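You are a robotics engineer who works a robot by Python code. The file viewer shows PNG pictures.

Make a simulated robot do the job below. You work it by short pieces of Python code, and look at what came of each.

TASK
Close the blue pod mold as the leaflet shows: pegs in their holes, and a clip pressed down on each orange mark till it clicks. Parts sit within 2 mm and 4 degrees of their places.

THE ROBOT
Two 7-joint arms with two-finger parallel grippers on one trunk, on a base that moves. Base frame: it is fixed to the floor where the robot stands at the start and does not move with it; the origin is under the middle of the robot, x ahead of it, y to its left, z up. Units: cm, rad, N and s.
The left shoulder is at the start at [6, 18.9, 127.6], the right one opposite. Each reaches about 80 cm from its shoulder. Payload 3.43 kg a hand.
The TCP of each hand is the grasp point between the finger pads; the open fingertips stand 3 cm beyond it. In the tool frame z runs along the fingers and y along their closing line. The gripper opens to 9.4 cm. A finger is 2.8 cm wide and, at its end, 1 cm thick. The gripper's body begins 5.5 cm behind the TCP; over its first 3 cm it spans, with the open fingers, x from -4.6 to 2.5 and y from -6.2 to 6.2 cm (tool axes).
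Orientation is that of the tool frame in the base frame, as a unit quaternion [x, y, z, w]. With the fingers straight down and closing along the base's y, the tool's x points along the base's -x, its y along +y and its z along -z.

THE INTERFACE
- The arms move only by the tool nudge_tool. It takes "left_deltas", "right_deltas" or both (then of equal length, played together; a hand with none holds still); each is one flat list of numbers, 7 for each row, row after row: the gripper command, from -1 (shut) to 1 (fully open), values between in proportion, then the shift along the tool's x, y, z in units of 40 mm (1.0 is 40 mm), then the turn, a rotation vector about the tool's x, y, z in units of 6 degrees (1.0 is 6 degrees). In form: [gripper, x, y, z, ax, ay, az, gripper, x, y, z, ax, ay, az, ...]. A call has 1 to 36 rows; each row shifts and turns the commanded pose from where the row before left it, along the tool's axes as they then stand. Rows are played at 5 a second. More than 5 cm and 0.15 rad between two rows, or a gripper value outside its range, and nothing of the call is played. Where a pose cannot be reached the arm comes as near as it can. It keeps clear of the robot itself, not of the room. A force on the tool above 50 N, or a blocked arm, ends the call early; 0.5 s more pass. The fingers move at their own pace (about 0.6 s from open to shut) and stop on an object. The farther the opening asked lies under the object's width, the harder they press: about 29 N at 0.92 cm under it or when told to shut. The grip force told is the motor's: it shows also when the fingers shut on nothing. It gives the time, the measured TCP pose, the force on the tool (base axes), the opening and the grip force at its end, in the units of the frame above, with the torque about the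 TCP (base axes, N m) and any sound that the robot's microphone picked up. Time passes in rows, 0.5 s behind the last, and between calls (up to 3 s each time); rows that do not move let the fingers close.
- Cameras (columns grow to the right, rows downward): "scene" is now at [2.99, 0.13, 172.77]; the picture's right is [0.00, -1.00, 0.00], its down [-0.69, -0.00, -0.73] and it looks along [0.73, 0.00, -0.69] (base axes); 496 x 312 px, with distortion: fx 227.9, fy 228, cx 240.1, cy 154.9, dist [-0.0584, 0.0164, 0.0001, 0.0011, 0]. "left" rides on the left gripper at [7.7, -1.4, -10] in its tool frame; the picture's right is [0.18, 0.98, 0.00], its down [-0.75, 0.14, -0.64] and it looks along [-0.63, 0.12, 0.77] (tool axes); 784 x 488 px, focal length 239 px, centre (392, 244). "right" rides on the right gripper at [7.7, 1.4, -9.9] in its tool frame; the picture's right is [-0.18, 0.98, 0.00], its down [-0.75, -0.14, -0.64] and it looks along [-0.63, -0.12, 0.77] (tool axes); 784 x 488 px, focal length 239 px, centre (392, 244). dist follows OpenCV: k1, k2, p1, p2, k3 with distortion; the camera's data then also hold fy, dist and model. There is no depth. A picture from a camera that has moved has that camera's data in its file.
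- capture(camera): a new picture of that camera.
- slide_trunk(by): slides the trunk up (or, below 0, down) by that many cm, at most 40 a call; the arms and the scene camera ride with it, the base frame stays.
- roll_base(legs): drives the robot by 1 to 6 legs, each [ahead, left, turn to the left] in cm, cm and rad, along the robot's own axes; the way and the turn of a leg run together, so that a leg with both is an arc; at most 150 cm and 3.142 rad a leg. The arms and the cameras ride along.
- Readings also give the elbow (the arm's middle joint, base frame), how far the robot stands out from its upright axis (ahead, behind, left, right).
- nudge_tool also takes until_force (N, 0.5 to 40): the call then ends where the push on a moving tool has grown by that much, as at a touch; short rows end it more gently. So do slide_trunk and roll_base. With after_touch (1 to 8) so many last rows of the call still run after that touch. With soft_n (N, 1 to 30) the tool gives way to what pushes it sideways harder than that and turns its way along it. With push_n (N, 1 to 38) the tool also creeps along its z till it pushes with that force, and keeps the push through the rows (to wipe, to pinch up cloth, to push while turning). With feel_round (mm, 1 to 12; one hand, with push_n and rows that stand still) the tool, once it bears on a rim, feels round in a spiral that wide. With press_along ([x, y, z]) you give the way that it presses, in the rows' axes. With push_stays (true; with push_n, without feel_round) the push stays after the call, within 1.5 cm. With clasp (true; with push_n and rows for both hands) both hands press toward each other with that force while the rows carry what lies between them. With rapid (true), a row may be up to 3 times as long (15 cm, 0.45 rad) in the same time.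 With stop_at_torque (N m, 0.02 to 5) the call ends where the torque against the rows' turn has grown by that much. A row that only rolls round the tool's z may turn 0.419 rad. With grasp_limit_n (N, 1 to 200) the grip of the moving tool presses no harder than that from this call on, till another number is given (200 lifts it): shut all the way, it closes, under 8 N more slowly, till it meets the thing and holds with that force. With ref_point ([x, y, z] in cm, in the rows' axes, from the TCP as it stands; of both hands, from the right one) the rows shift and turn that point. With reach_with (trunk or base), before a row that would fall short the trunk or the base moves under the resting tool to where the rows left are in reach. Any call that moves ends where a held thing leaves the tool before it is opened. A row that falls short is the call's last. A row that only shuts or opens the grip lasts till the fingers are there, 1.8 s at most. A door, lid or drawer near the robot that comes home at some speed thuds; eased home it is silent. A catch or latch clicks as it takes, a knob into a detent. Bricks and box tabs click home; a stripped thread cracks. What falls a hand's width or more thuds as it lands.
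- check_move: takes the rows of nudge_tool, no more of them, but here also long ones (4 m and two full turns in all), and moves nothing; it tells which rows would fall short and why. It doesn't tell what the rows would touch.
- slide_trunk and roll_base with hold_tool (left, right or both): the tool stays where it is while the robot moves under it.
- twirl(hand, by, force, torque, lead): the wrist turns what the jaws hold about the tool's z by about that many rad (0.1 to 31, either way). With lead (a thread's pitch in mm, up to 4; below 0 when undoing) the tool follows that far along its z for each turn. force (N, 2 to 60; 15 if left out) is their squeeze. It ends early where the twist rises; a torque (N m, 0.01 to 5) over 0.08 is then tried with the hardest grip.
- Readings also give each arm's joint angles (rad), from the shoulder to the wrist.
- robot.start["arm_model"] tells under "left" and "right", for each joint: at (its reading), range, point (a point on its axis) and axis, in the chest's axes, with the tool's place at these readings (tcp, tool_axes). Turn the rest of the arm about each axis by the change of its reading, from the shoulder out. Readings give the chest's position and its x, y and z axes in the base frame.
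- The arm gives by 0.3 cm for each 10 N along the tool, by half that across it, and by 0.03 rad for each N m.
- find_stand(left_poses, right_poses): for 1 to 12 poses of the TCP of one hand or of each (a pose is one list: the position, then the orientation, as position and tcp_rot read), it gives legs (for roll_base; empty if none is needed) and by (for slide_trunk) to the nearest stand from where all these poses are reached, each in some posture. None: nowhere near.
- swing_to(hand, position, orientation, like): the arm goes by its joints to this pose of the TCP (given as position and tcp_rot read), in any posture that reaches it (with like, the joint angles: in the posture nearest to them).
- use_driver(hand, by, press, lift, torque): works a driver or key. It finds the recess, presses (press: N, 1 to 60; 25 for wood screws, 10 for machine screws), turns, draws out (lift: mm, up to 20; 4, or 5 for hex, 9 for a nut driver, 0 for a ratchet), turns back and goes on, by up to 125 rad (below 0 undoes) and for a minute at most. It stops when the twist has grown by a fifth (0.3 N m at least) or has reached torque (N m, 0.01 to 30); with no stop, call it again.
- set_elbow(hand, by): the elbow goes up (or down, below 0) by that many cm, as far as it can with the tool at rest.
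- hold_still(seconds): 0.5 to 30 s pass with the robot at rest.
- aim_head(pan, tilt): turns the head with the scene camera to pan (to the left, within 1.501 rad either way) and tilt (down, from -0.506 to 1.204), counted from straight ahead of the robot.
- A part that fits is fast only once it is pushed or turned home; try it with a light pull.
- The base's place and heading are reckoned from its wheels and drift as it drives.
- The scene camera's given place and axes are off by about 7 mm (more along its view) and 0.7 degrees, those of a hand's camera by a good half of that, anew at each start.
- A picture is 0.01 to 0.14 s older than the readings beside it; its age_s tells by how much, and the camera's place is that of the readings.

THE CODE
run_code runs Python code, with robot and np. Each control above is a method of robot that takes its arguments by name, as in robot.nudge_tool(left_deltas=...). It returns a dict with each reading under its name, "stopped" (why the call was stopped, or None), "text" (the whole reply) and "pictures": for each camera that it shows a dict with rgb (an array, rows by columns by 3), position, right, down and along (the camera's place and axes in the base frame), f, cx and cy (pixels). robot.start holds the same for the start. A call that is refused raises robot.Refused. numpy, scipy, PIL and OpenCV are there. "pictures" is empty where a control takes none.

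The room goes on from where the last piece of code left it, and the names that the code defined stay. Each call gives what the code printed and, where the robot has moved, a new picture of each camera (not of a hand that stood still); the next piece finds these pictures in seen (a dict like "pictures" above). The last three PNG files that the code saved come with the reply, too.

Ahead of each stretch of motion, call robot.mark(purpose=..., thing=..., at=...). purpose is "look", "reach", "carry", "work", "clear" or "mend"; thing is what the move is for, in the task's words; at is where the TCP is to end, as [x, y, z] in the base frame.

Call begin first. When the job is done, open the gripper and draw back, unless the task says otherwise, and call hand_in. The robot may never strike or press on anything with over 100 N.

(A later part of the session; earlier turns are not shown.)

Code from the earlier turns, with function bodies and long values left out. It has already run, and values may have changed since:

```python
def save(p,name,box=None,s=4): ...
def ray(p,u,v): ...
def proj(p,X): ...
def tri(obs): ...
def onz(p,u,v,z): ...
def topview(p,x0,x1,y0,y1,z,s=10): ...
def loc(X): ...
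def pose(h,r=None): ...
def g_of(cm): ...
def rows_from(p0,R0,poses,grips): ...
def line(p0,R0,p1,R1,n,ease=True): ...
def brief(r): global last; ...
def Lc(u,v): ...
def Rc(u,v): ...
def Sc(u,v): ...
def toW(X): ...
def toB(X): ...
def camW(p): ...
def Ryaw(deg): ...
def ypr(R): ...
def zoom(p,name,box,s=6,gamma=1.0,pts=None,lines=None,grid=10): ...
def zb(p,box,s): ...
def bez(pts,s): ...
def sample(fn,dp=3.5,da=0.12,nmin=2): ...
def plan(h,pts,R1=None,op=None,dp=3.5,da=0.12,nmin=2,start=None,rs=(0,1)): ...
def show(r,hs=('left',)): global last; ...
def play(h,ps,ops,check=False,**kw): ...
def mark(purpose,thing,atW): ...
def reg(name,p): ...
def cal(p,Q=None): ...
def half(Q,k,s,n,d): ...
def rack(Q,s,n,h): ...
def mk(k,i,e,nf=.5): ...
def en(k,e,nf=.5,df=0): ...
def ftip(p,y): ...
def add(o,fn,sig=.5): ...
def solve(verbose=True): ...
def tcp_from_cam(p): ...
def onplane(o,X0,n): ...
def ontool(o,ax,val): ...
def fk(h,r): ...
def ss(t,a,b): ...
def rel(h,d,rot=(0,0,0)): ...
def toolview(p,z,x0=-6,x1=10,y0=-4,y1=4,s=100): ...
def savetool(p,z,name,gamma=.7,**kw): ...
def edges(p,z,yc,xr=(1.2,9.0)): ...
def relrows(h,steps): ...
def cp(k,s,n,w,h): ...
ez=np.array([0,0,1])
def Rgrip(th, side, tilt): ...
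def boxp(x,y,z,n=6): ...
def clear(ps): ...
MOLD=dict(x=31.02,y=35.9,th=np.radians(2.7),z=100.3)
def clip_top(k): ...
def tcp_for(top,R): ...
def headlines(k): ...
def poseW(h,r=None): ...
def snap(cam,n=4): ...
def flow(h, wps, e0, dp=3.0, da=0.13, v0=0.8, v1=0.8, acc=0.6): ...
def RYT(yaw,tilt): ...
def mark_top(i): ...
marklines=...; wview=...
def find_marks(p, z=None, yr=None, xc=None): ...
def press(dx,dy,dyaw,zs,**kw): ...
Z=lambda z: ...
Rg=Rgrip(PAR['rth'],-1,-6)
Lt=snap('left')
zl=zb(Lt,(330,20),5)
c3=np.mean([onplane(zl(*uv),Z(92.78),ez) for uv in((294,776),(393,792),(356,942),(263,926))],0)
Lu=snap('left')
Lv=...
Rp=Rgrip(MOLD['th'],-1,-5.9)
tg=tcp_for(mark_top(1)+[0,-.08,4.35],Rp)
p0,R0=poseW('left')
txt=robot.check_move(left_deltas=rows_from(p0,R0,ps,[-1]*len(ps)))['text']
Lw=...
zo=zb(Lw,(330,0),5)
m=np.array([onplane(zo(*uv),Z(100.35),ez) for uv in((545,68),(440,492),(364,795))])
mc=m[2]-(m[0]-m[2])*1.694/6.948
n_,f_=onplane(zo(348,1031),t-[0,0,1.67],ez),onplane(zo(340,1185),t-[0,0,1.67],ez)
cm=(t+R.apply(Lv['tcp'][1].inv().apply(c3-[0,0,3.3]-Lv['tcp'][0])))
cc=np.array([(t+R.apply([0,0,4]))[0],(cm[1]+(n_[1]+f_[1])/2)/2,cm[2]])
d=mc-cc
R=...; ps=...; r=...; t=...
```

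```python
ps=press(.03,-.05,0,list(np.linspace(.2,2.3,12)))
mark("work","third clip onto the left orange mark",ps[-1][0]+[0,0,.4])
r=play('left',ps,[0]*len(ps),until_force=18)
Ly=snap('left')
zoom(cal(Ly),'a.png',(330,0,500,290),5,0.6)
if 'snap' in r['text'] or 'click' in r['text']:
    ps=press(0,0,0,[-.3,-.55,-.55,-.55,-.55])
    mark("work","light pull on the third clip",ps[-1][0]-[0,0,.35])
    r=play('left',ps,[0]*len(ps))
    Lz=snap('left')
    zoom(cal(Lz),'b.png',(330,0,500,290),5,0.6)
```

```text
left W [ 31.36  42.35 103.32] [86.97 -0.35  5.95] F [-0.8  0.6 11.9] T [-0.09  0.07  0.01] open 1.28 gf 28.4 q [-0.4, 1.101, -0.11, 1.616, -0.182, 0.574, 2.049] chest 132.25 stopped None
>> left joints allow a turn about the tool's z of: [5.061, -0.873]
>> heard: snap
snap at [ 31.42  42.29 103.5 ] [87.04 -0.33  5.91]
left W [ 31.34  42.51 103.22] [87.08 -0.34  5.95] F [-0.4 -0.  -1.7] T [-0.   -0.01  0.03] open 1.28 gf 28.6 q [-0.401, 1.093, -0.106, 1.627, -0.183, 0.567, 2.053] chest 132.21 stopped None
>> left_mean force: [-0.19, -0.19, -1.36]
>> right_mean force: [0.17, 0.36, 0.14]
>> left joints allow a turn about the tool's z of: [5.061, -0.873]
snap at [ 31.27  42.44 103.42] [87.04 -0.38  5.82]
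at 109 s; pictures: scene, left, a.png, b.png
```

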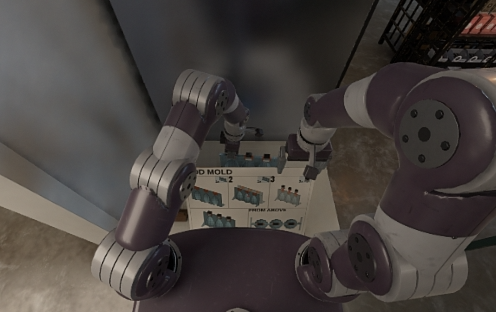

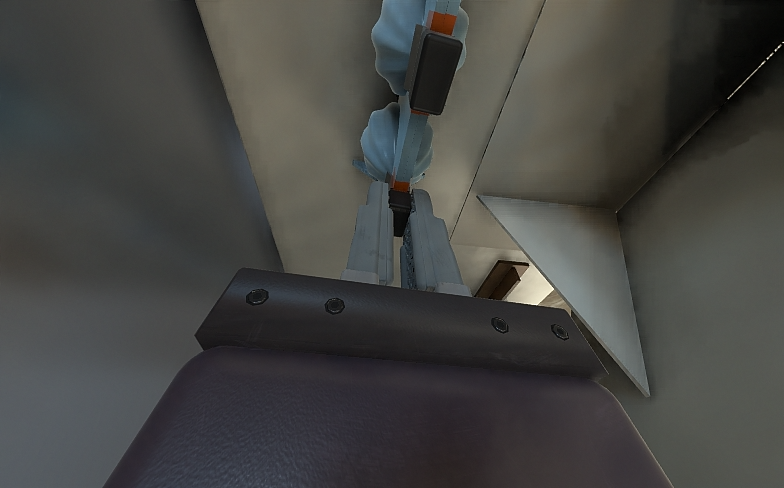

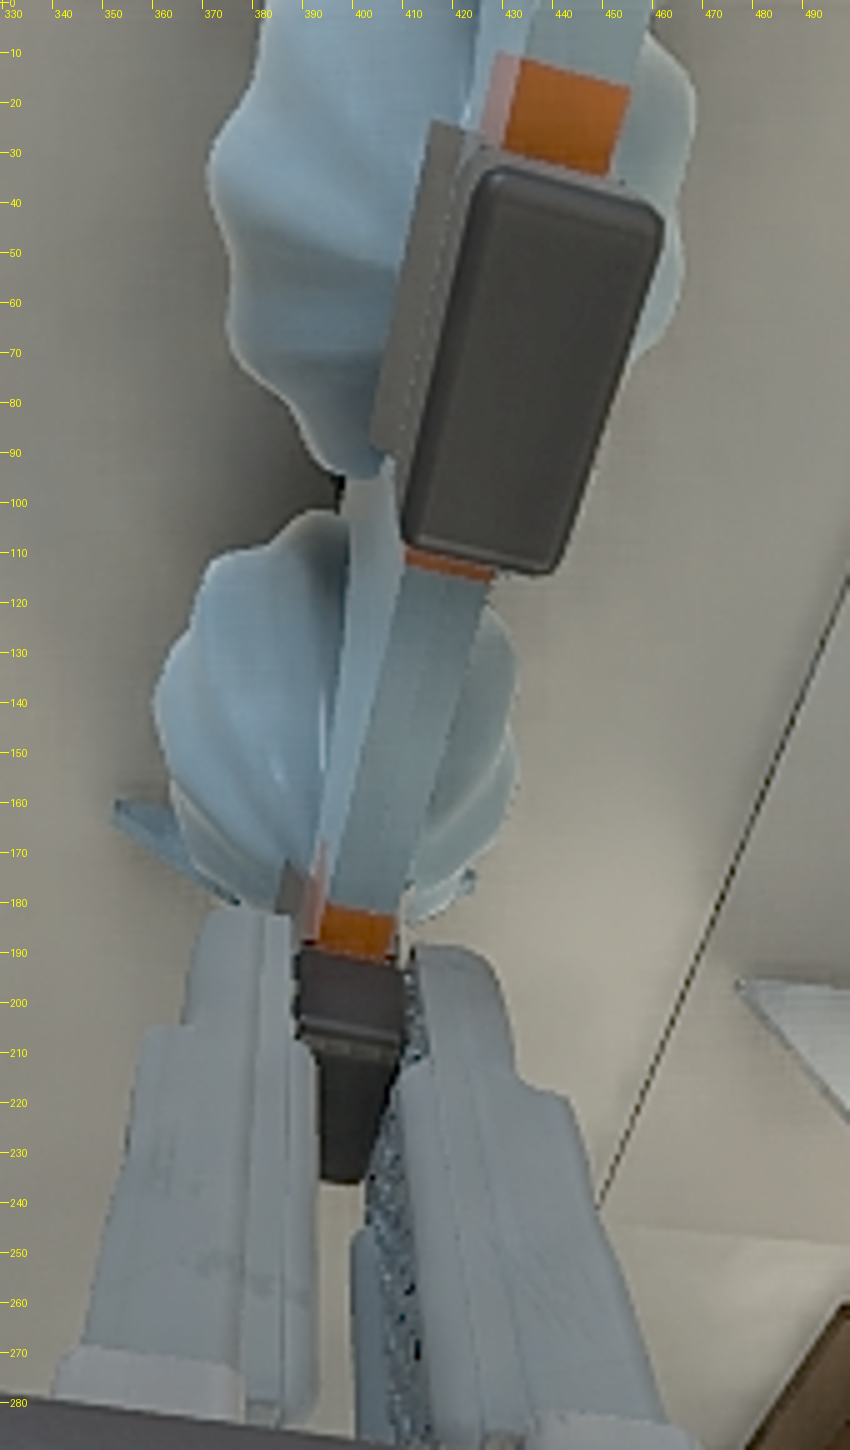

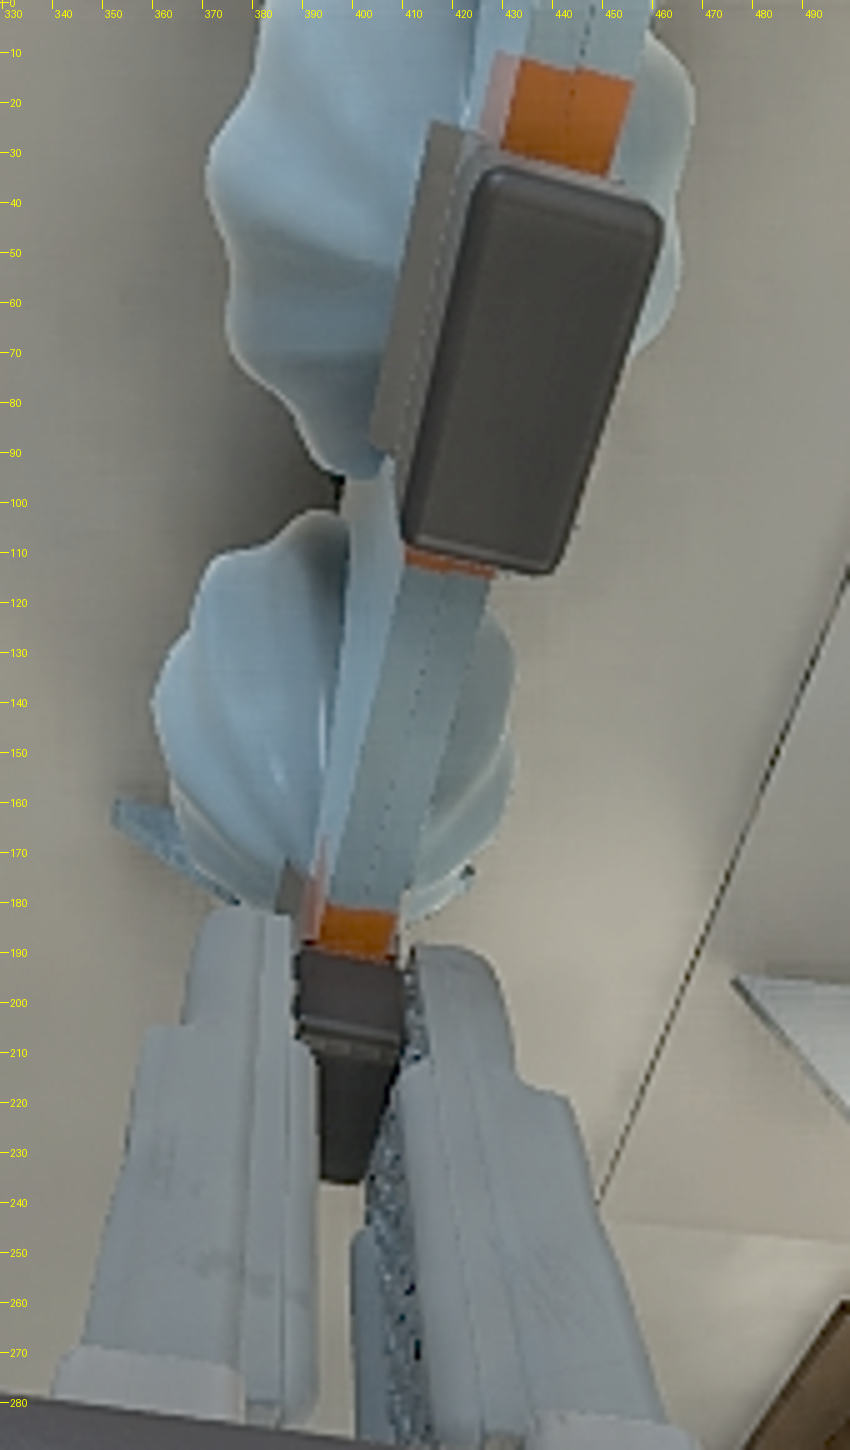

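```python
p0,R0=poseW('left')
ps=press(0,0,0,[.06,.06]);ops=[0,4.0]
q=flow('left',[(*(p0+[0,0,3.5]),87,-5.9),(30.5,39.5,120,87,3)],(87,-5.9))
ps+=q;ops+=[4.0]*3+[9.4]*(len(q)-3)
clear(ps)
mark("clear","blue pod mold",ps[-1][0])
r=play('left',ps,ops)
LF=snap('left');SF=snap('scene')
zoom(cal(LF),'a.png',(320,0,490,230),6,0.7)
zoom(SF,'b.png',(140,120,340,235),7,0.7)
wview(LF,100.35,(31,35.7),'c.png',hx=4.5,hy=13,s=60)
```

```text
rows 12 clear of leaflet, wall, fridge [ 6.9 31.3  9. ]
left W [ 30.3   39.51 120.07] [86.93 -0.12 -2.75] F [-0.3  0.1  0.8] T [-0.03 -0.01  0.  ] open 9.39 gf 0.0 q [-0.405, 0.75, -0.188, 1.712, 0.059, 0.85, 1.859] chest 132.21 stopped None
>> left joints allow a turn about the tool's z of: [4.712, -1.047]
snap at [ 30.43  39.43 120.19] [86.94 -0.11 -2.79]
at 112 s; pictures: scene, left, a.png, b.png, c.png
```

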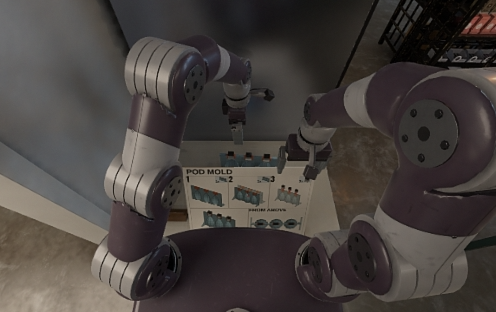

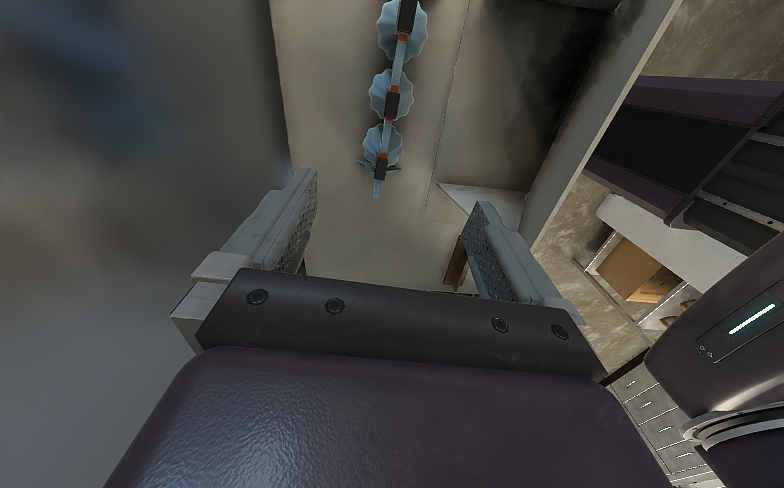

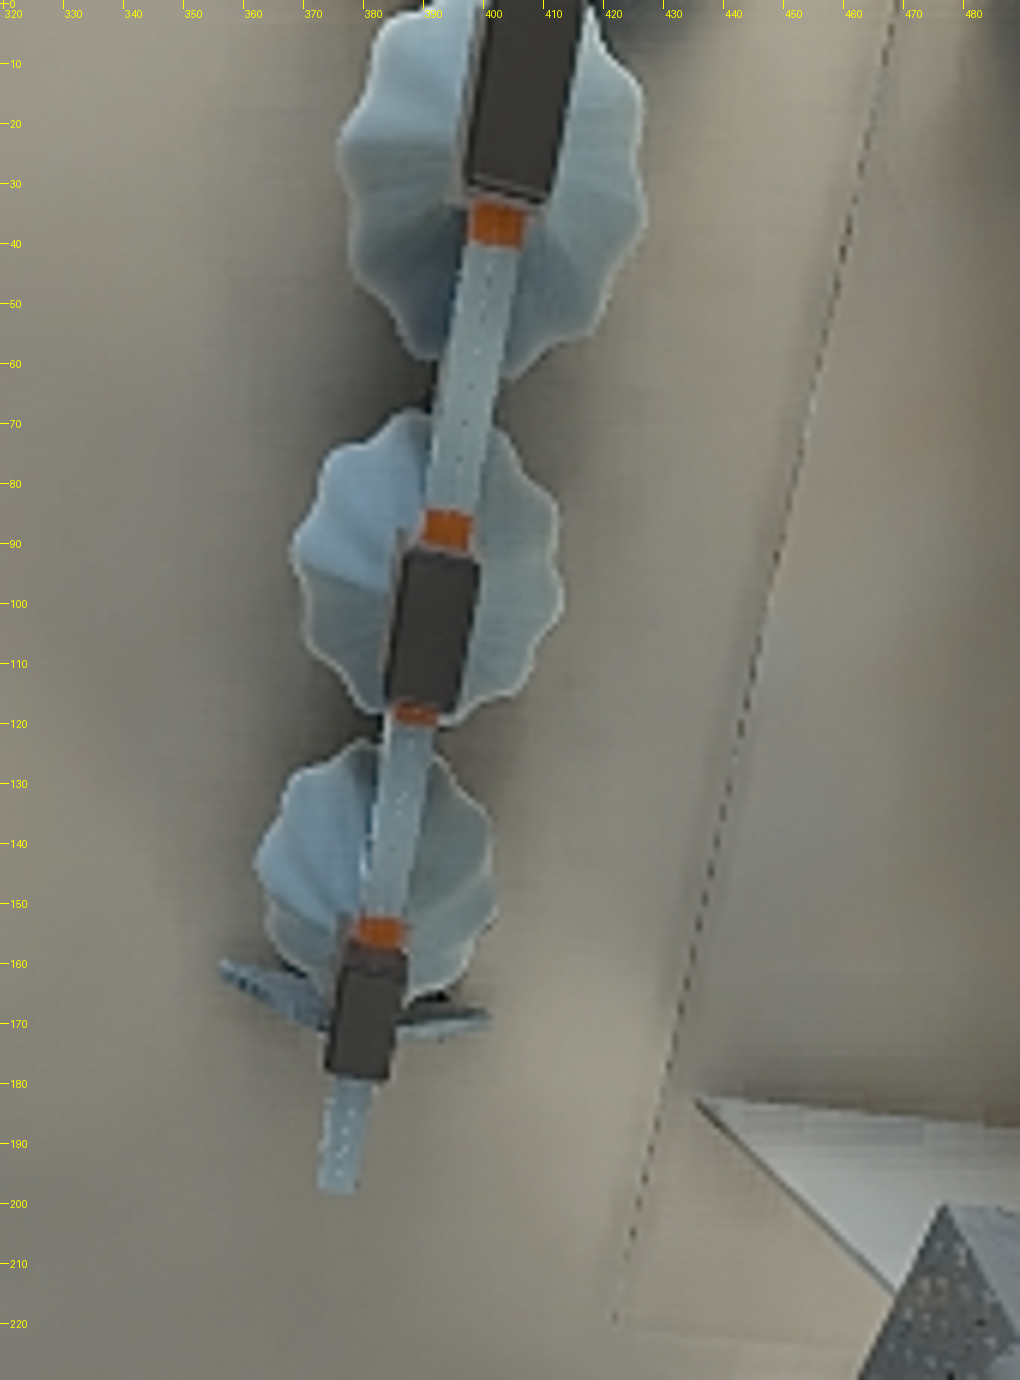

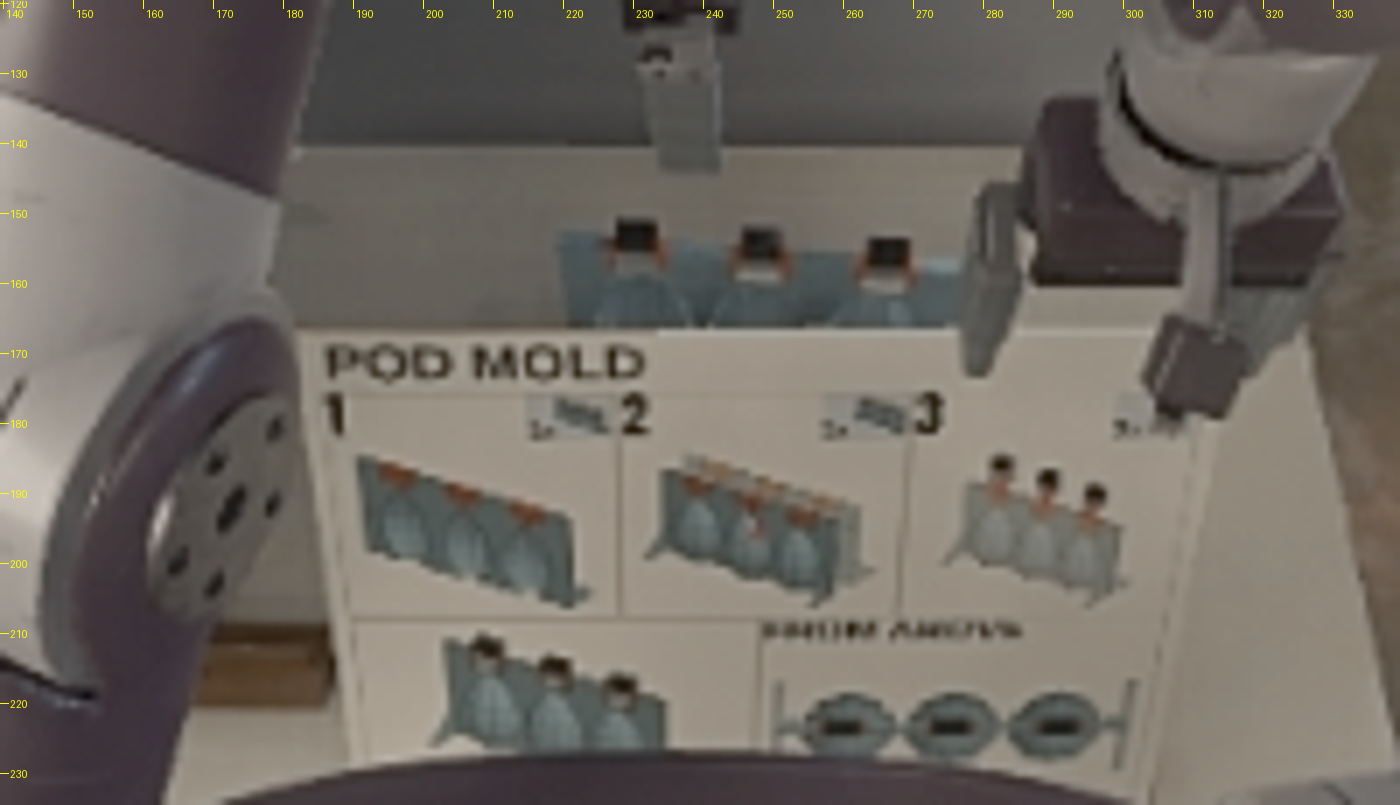

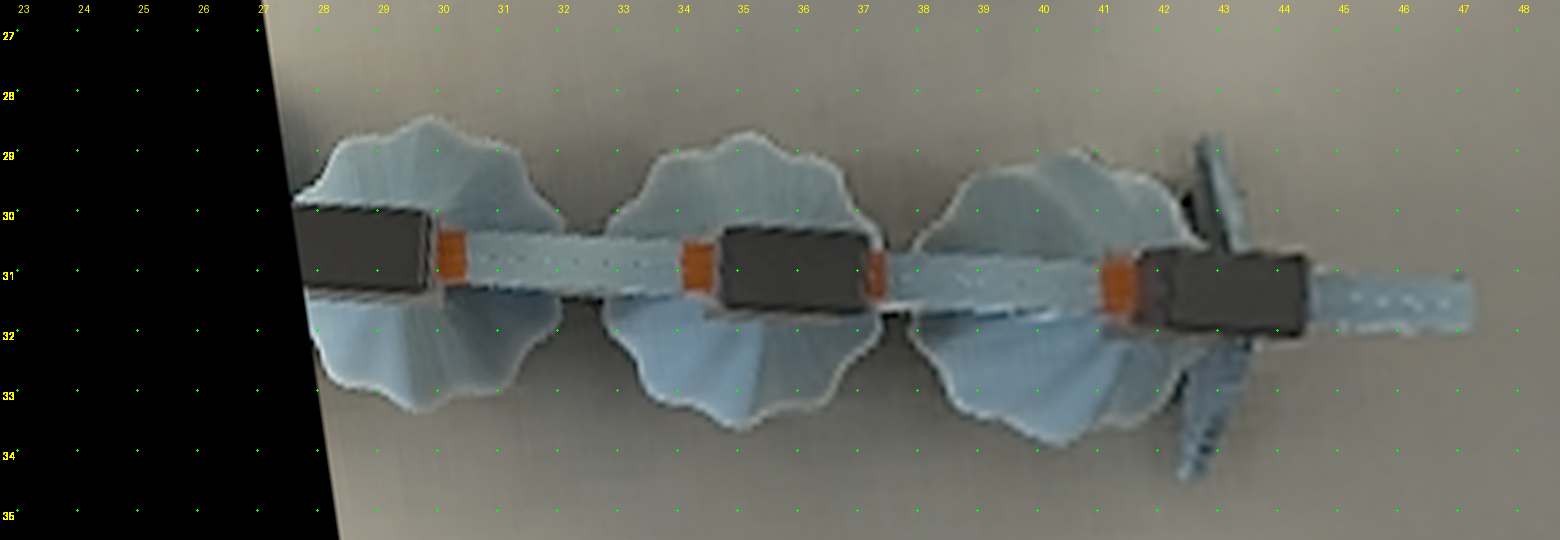

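Request:
hand_in()

```text
Handed in.
```

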